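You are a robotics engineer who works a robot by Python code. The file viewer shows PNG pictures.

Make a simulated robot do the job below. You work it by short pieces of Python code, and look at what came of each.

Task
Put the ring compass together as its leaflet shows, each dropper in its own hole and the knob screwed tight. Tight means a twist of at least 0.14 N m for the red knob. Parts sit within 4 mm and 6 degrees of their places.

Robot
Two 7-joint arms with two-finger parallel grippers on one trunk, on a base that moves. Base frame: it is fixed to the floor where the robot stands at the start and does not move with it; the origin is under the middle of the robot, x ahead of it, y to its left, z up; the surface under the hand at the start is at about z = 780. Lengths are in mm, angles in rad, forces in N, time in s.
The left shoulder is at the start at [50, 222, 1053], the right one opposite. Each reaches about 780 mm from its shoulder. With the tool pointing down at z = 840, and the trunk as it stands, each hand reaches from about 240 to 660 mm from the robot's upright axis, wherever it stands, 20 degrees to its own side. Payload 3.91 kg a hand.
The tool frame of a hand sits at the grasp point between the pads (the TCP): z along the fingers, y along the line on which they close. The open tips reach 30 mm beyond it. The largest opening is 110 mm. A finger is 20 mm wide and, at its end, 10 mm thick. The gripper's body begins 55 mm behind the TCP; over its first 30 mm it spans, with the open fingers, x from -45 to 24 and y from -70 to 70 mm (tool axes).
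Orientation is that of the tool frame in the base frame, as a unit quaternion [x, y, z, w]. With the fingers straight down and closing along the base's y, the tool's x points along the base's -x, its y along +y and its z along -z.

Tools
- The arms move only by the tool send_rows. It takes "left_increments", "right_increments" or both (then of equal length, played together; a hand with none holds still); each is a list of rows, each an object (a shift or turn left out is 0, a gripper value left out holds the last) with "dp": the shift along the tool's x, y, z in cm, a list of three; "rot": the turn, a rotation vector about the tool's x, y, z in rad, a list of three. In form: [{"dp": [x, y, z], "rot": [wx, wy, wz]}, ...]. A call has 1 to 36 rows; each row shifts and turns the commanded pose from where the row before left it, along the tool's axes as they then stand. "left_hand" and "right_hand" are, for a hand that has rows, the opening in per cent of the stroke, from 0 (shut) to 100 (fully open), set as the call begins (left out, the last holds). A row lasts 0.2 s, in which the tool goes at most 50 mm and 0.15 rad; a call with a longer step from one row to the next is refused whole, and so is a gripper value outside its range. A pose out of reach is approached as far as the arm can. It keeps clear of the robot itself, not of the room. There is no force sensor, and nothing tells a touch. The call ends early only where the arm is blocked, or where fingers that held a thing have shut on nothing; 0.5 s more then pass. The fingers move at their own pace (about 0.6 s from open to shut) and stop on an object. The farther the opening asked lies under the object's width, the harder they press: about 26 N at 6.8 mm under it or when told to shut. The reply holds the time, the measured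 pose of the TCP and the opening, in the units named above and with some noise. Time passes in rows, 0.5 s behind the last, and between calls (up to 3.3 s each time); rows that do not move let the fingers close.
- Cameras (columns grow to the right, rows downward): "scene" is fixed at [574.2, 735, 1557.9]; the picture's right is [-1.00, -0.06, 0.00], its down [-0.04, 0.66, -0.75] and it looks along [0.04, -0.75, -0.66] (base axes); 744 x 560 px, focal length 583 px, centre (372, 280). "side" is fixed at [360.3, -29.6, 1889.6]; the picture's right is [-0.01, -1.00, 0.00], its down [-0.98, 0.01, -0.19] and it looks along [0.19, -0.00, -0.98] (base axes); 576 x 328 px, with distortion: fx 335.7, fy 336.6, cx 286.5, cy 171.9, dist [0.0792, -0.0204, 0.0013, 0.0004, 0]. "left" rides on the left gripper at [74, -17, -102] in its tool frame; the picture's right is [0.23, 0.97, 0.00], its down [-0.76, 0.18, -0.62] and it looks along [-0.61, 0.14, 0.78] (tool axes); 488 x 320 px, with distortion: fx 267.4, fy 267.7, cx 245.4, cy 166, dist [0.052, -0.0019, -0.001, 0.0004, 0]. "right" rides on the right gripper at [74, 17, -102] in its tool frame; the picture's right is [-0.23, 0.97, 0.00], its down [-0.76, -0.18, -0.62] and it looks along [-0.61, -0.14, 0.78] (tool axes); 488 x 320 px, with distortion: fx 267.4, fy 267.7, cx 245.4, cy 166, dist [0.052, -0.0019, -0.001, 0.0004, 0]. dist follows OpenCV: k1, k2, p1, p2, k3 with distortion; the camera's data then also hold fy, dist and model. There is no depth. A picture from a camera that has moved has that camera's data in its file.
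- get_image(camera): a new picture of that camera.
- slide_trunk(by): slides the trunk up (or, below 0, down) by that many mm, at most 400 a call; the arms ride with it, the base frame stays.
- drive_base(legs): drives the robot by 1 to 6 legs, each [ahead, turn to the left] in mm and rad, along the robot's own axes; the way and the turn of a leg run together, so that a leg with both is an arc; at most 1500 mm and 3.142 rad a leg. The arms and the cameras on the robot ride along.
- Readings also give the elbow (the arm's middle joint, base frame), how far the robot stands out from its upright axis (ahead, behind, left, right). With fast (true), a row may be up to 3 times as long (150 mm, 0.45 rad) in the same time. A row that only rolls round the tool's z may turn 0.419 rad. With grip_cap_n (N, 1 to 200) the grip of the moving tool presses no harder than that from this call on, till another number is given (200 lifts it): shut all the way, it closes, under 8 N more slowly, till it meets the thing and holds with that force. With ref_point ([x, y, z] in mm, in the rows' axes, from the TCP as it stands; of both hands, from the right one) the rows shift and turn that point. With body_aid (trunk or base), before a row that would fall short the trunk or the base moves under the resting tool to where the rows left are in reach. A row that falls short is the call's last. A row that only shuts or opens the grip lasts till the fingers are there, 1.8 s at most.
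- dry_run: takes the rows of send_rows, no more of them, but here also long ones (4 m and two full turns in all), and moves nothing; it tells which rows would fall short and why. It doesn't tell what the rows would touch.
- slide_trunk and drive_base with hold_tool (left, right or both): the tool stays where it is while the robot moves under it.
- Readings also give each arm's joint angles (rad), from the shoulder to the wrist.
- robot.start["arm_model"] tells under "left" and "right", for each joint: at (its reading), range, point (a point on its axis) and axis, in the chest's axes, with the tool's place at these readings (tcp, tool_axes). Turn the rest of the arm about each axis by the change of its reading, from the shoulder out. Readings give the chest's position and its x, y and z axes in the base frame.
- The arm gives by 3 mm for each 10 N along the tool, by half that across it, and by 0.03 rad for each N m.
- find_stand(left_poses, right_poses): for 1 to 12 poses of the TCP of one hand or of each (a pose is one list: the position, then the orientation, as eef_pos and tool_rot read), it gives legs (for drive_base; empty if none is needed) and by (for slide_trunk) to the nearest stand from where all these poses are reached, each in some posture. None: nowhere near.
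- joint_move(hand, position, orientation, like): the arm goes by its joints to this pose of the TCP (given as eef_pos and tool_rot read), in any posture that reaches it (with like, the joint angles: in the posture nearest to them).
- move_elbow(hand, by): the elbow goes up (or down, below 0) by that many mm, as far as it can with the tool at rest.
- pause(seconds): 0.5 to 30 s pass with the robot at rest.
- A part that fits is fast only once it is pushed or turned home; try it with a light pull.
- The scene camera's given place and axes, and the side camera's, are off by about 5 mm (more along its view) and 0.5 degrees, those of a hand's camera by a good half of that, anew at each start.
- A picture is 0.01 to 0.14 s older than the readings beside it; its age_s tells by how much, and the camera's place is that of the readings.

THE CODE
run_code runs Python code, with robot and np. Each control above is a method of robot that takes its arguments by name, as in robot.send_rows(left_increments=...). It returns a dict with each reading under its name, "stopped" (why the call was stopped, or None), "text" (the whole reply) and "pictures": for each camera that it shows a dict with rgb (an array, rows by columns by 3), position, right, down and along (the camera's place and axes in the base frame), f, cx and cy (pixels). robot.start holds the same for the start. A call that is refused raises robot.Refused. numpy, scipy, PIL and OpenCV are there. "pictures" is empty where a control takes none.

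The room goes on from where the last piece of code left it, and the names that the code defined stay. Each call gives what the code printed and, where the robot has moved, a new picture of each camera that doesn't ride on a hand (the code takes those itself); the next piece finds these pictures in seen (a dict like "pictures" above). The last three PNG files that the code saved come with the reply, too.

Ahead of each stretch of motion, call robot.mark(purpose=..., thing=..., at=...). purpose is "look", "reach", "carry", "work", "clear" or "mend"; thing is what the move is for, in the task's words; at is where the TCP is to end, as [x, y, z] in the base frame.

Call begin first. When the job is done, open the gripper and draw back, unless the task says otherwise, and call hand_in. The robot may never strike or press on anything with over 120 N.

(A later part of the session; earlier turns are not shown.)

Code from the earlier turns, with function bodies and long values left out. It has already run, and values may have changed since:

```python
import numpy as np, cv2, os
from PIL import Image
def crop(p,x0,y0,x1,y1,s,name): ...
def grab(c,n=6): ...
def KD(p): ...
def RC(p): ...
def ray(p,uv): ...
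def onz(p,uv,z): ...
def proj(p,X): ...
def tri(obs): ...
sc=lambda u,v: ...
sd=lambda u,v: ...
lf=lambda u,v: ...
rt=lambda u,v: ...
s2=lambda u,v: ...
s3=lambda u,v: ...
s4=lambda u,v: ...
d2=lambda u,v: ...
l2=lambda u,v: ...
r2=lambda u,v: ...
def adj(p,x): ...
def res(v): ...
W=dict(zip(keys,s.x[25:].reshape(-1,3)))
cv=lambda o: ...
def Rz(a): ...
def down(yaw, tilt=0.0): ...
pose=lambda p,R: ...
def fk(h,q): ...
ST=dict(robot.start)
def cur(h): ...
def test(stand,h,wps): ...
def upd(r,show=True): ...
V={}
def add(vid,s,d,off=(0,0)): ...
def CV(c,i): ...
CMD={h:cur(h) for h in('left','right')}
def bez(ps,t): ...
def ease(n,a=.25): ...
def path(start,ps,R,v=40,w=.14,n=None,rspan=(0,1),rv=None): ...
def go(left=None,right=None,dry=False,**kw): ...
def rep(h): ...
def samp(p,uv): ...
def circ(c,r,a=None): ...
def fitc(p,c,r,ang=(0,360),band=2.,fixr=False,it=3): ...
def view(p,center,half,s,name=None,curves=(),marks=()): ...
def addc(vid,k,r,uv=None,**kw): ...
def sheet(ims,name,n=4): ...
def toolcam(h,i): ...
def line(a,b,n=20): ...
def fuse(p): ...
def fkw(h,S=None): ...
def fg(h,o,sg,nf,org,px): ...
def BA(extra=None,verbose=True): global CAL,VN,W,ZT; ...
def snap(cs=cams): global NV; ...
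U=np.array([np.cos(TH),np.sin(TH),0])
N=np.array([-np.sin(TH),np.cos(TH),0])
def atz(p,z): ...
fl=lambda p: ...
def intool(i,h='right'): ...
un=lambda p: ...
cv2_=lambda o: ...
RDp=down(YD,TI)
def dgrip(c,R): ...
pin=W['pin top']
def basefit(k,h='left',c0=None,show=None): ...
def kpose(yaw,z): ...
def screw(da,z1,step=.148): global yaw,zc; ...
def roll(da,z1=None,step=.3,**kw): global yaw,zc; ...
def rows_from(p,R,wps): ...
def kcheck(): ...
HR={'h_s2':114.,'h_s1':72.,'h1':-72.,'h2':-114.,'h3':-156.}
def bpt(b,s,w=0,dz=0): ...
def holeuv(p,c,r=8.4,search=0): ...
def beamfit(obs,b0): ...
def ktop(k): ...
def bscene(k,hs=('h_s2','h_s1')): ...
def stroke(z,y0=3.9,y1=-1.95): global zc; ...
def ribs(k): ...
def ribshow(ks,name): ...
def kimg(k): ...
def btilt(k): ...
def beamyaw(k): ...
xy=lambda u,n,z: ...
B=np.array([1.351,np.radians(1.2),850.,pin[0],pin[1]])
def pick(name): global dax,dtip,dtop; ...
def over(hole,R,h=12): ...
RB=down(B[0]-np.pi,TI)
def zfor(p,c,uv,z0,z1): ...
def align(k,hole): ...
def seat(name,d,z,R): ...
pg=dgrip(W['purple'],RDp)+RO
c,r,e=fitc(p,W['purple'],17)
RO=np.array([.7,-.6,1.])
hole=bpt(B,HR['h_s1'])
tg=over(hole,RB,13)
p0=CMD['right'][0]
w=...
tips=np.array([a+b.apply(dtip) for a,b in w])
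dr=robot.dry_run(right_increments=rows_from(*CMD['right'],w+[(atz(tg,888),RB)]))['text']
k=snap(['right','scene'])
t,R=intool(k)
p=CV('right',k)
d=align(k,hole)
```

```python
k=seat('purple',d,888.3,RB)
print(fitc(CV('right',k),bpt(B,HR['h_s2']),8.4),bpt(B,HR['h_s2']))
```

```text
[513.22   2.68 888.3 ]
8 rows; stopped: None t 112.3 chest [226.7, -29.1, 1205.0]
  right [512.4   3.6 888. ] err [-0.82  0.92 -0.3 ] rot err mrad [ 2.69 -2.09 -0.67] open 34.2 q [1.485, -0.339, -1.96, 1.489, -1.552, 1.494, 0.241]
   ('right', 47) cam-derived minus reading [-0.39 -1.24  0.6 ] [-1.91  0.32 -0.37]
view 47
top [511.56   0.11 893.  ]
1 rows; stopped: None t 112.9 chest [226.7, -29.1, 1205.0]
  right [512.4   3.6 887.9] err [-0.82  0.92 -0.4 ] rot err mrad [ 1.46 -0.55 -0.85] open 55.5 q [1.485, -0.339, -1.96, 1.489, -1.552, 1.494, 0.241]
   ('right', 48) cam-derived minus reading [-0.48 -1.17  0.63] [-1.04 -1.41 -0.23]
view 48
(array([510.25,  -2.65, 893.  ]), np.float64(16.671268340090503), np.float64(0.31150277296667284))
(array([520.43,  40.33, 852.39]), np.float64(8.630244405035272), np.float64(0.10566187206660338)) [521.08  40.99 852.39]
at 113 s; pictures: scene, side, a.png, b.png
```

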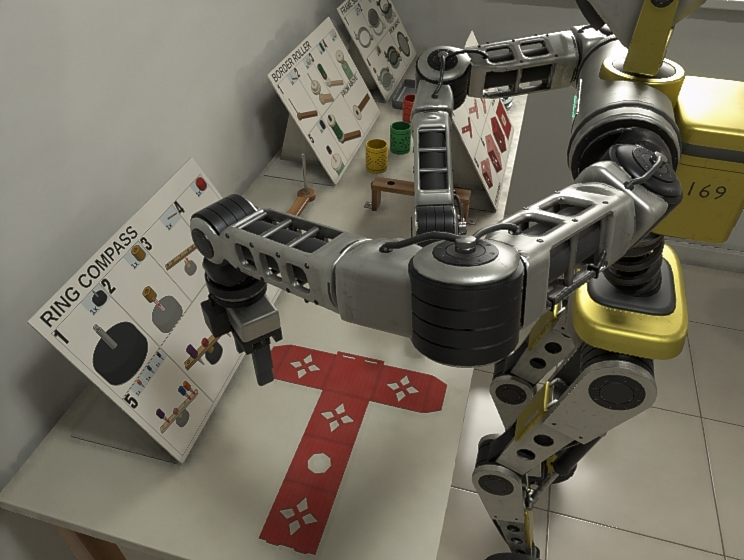

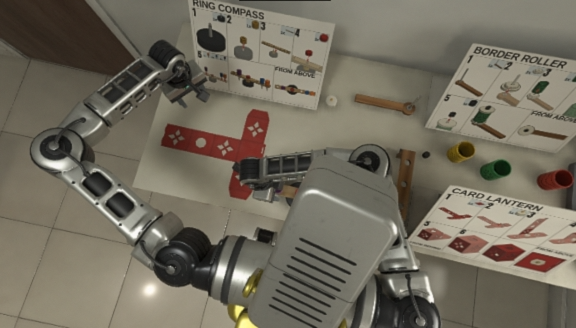

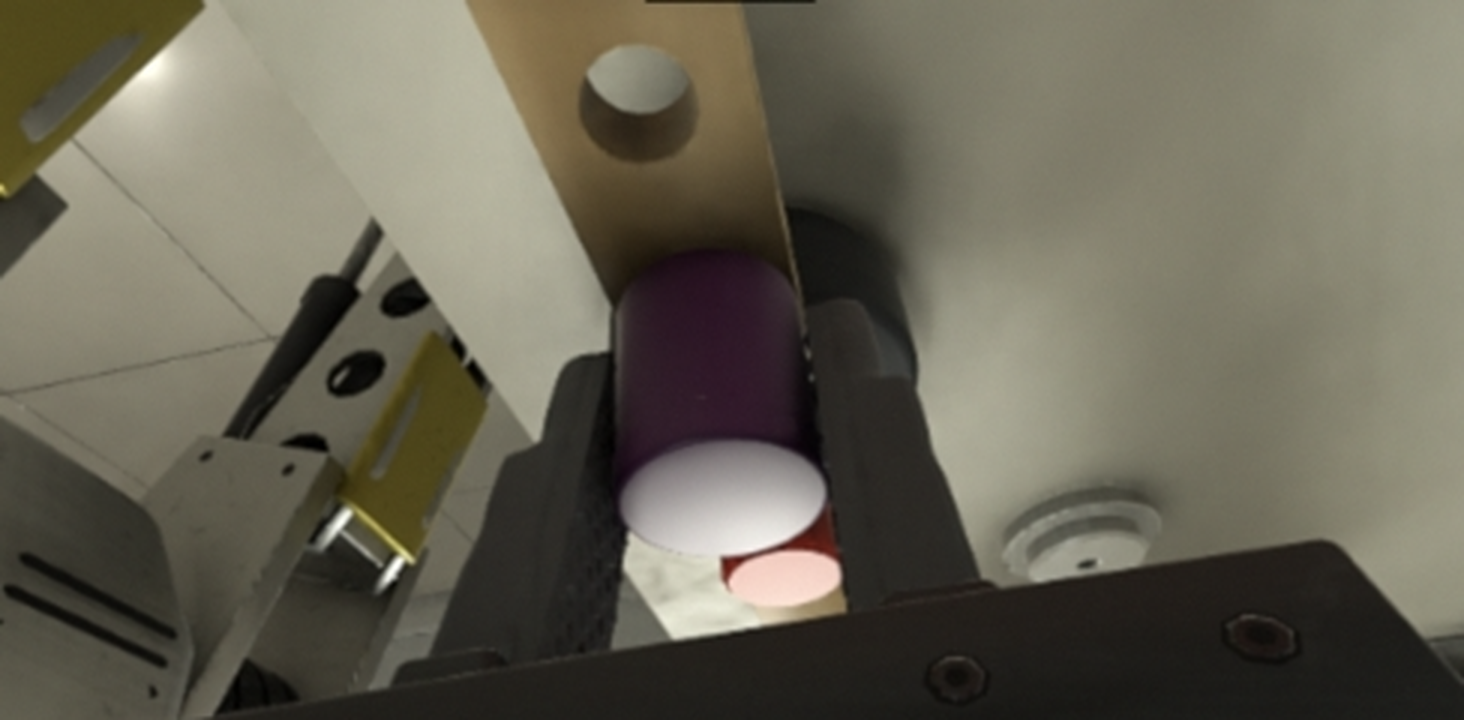

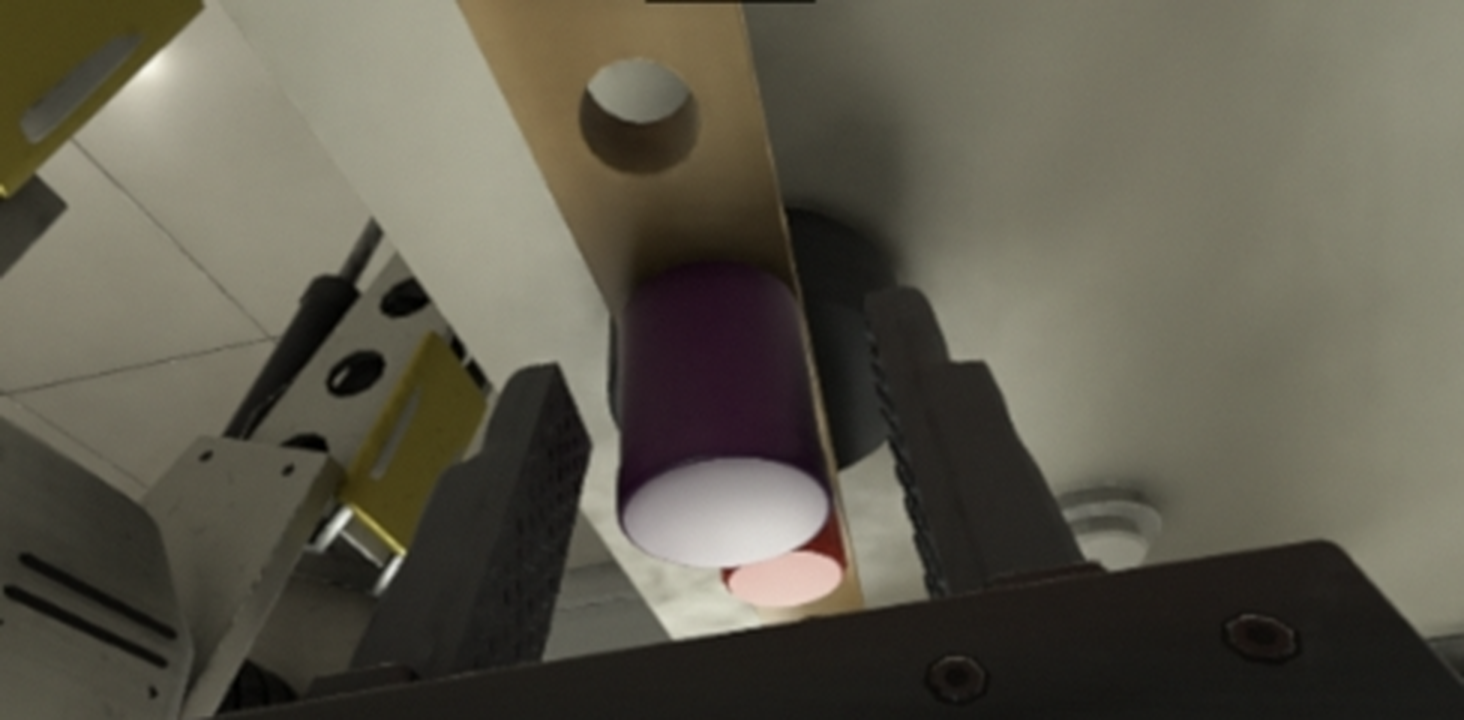

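```python
p0=CMD['right'][0]; e=xy(585,105,1020); RE=down(B[0]-np.pi,0.)
w=path(CMD['right'],[atz(p0,945),atz(p0,990),e],RE,v=30,rspan=(.3,1))
dr=robot.dry_run(right_increments=rows_from(*CMD['right'],w))['text']; print(dr)
assert dr.startswith('every row')
robot.mark(purpose='clear',thing='ring compass',at=fl(e))
go(right=w,right_hand=100,grip_cap_n=200)
k=snap(); p=CV('right',k)
crop(V['right',k],0,0,488,240,3,'a.png')
cs=[]
for nm,h in(('purple','h_s1'),('blue','h2'),('orange','h3')):
    c0_=bpt(B,HR[h]-.9,0,42); c,r,e_=fitc(p,c0_,16.8,band=2.5); print(nm,c-c0_,r,e_); cs.append(circ(c0_,17))
cs.append(circ(atz(pin,867.9),14.2))
view(p,bpt(B,-20),100,5,'b.png',curves=cs)
Image.fromarray(np.vstack([np.hstack([V['side',0]['rgb'],V['side',k]['rgb']]),np.hstack([V['scene',1]['rgb'][:330,100:676],V['scene',k]['rgb'][:330,100:676]])])).resize((1728,987),Image.LANCZOS).save('c.png')
```

```text
every row is in reach
8 rows; stopped: None t 114.9 chest [226.8, -29.0, 1205.0]
  right [ 594.2  -24.  1018.1] err [ 0.39  1.2  -1.9 ] rot err mrad [ 5.63 -0.62  0.04] open 110.2 q [1.667, -0.028, -1.655, 1.585, -1.475, 1.48, 0.005]
   ('left', 49) cam-derived minus reading [ 0.8  -1.67 -0.15] [ 1.74  1.55 -2.27]
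   ('right', 49) cam-derived minus reading [-0.74 -2.39  0.37] [-3.97  3.   -0.64]
view 49
purple [-1.36  0.48  0.  ] 16.646216216061372 0.1292769329058565
blue [-0.83 -0.32  0.  ] 17.089333300023352 0.4668527191455141
orange [0.38 1.03 0.  ] 17.34542779365994 0.48288840826171864
b.png origin 89 42 scale 5
at 115 s; pictures: scene, side, a.png, b.png, c.png
```

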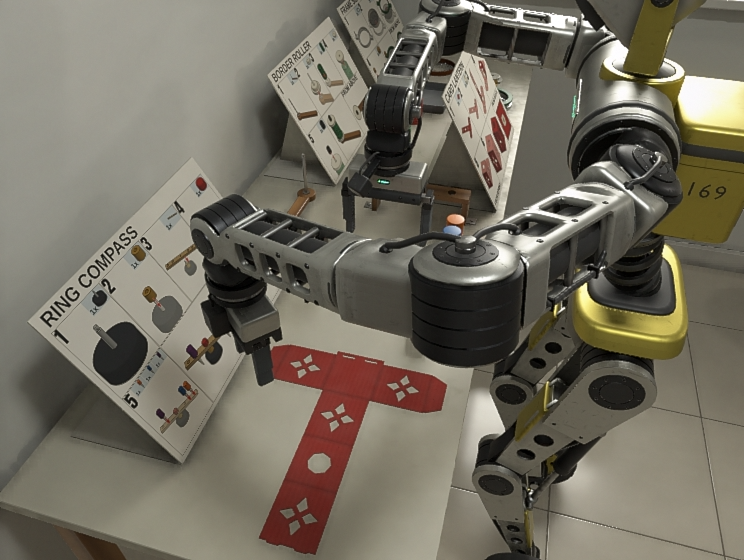

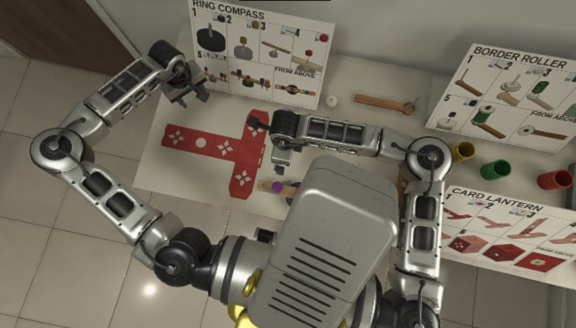

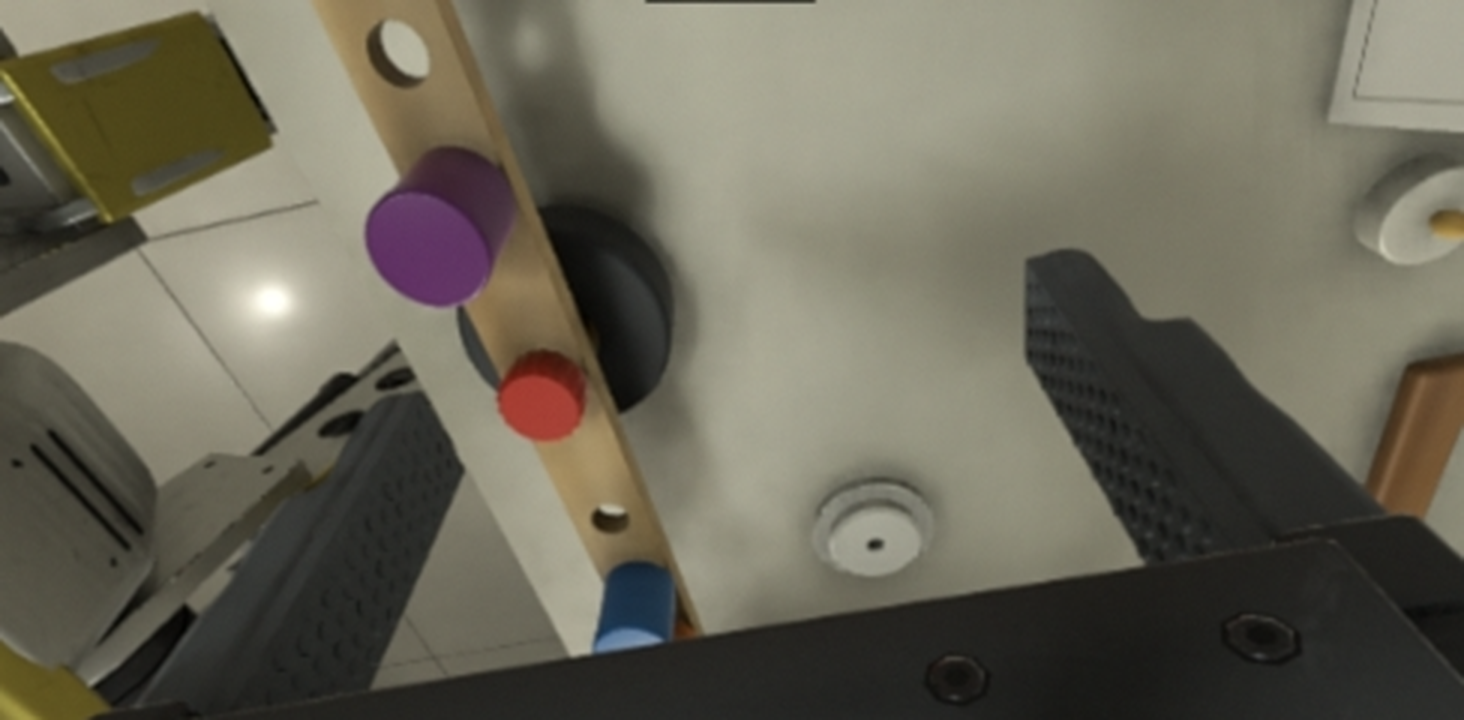

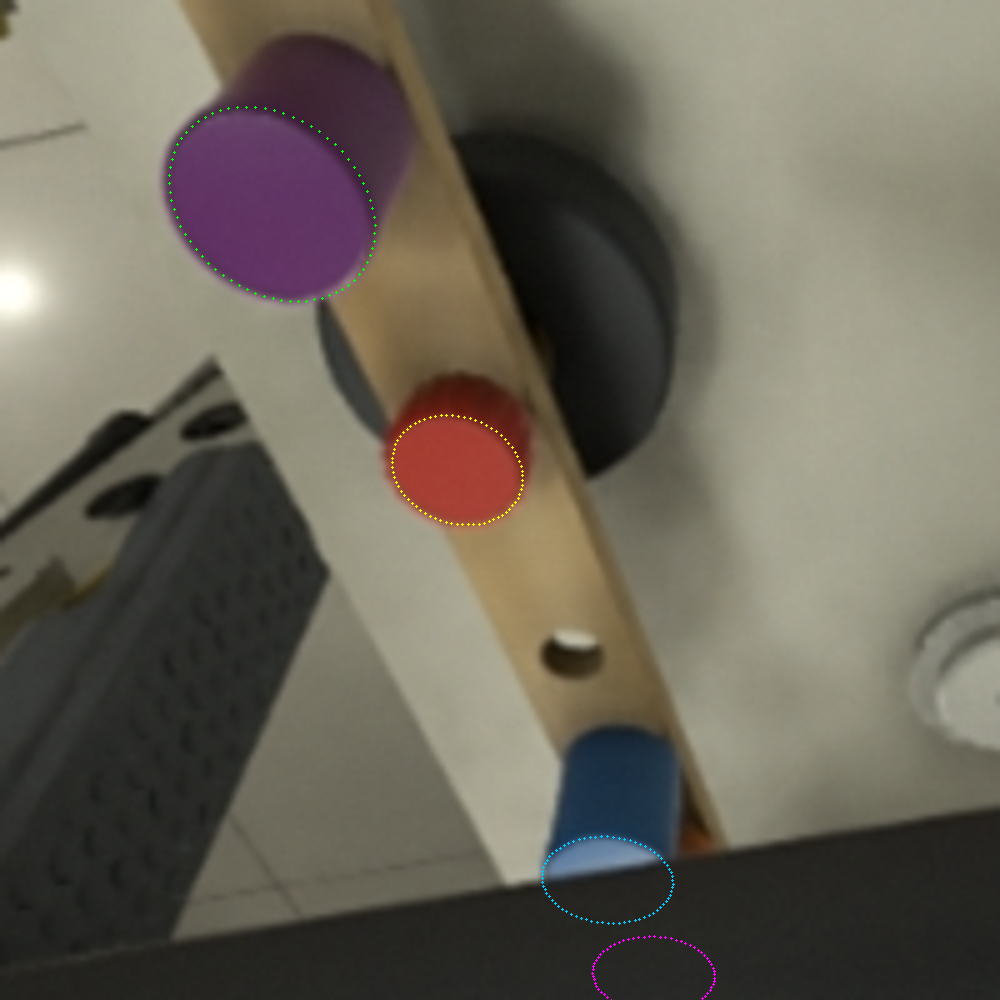

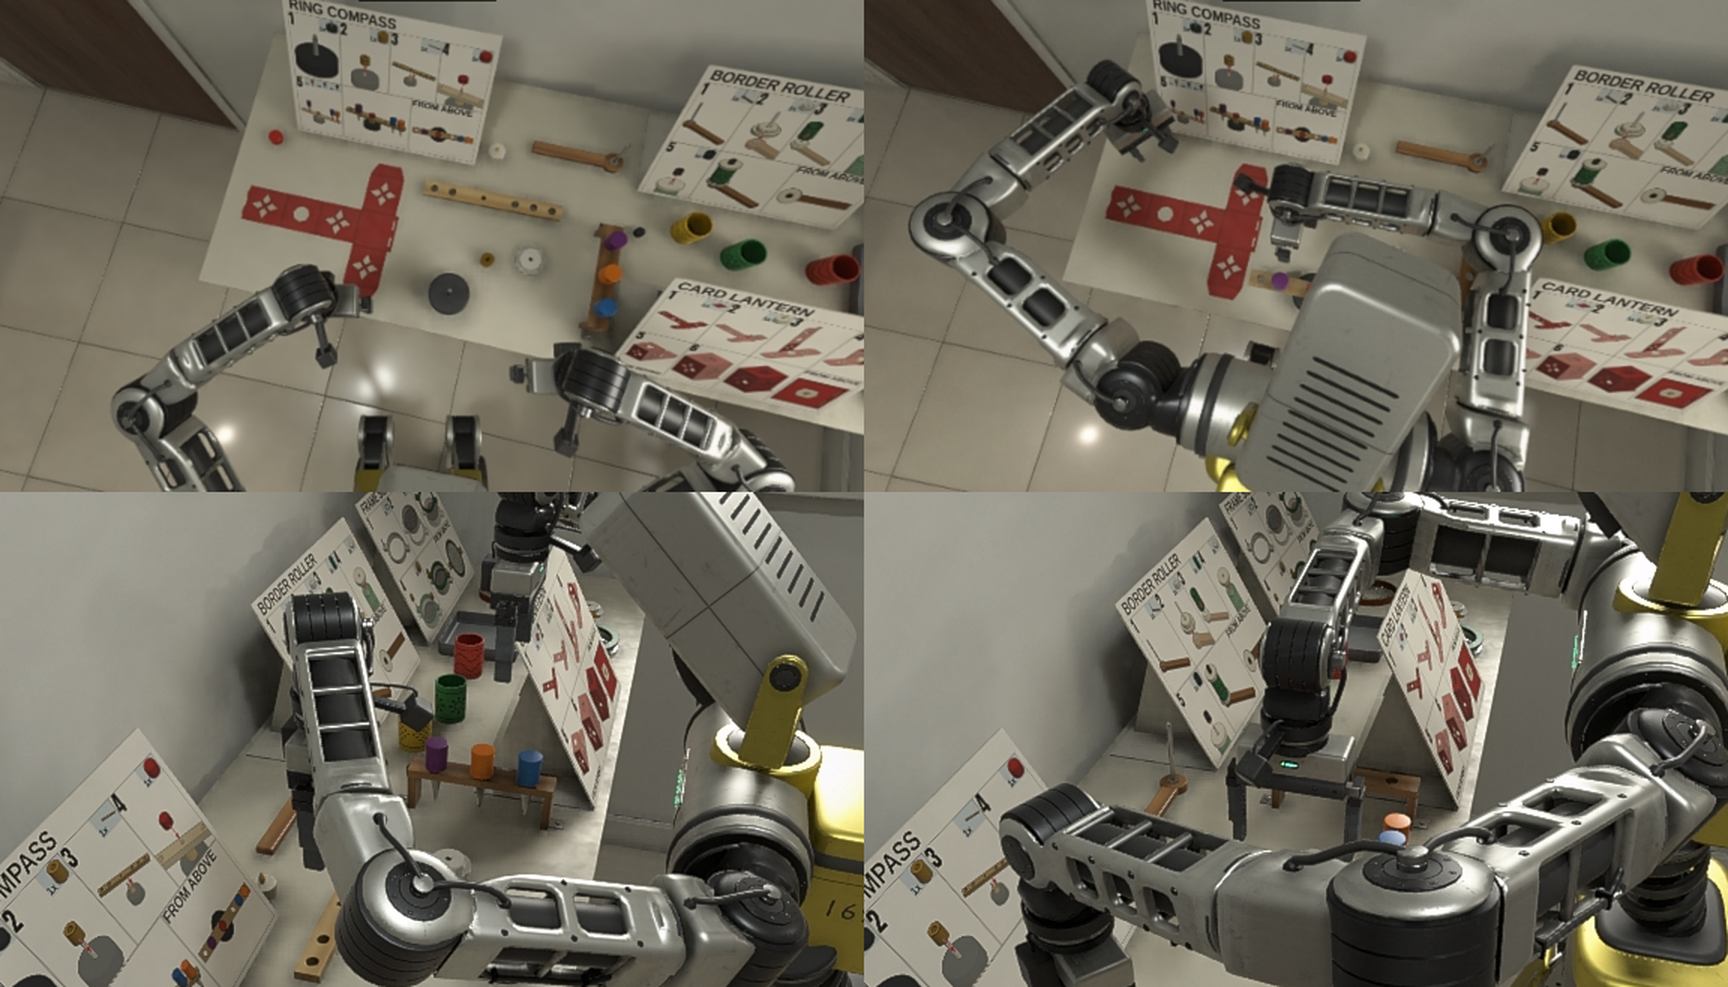

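```python
p=CV('scene',k)
for nm,h,ang in(('blue','h2',(170,370)),('orange','h3',(0,360))):
    c0_=bpt(B,HR[h]-.9,0,42); c,r,e_=fitc(p,c0_,16.8,ang=ang,band=3,fixr=True); print(nm,'expected top',c0_[2],'seen',zfor(p,c0_,proj(p,c)[0],875,905))
view(p,bpt(B,-135,0,35),25,18,'a.png',curves=cs[1:3])
```

```text
blue expected top 889.5937159554023 seen (np.float64(889.1000000000032), np.float64(0.1929075784403738))
orange expected top 888.7141343203012 seen (np.float64(887.8000000000029), np.float64(0.293319379013131))
a.png origin 429 202 scale 18
at 115 s; pictures: a.png
```

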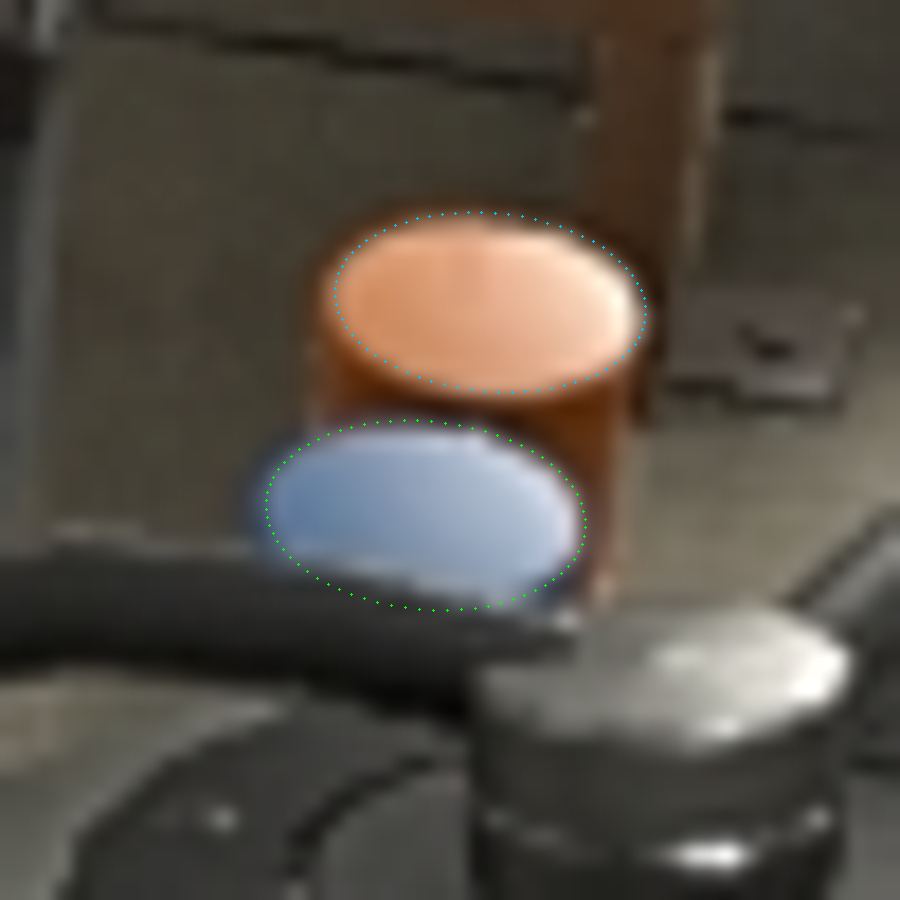

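Request:
hand_in()

```text
Handed in.
```

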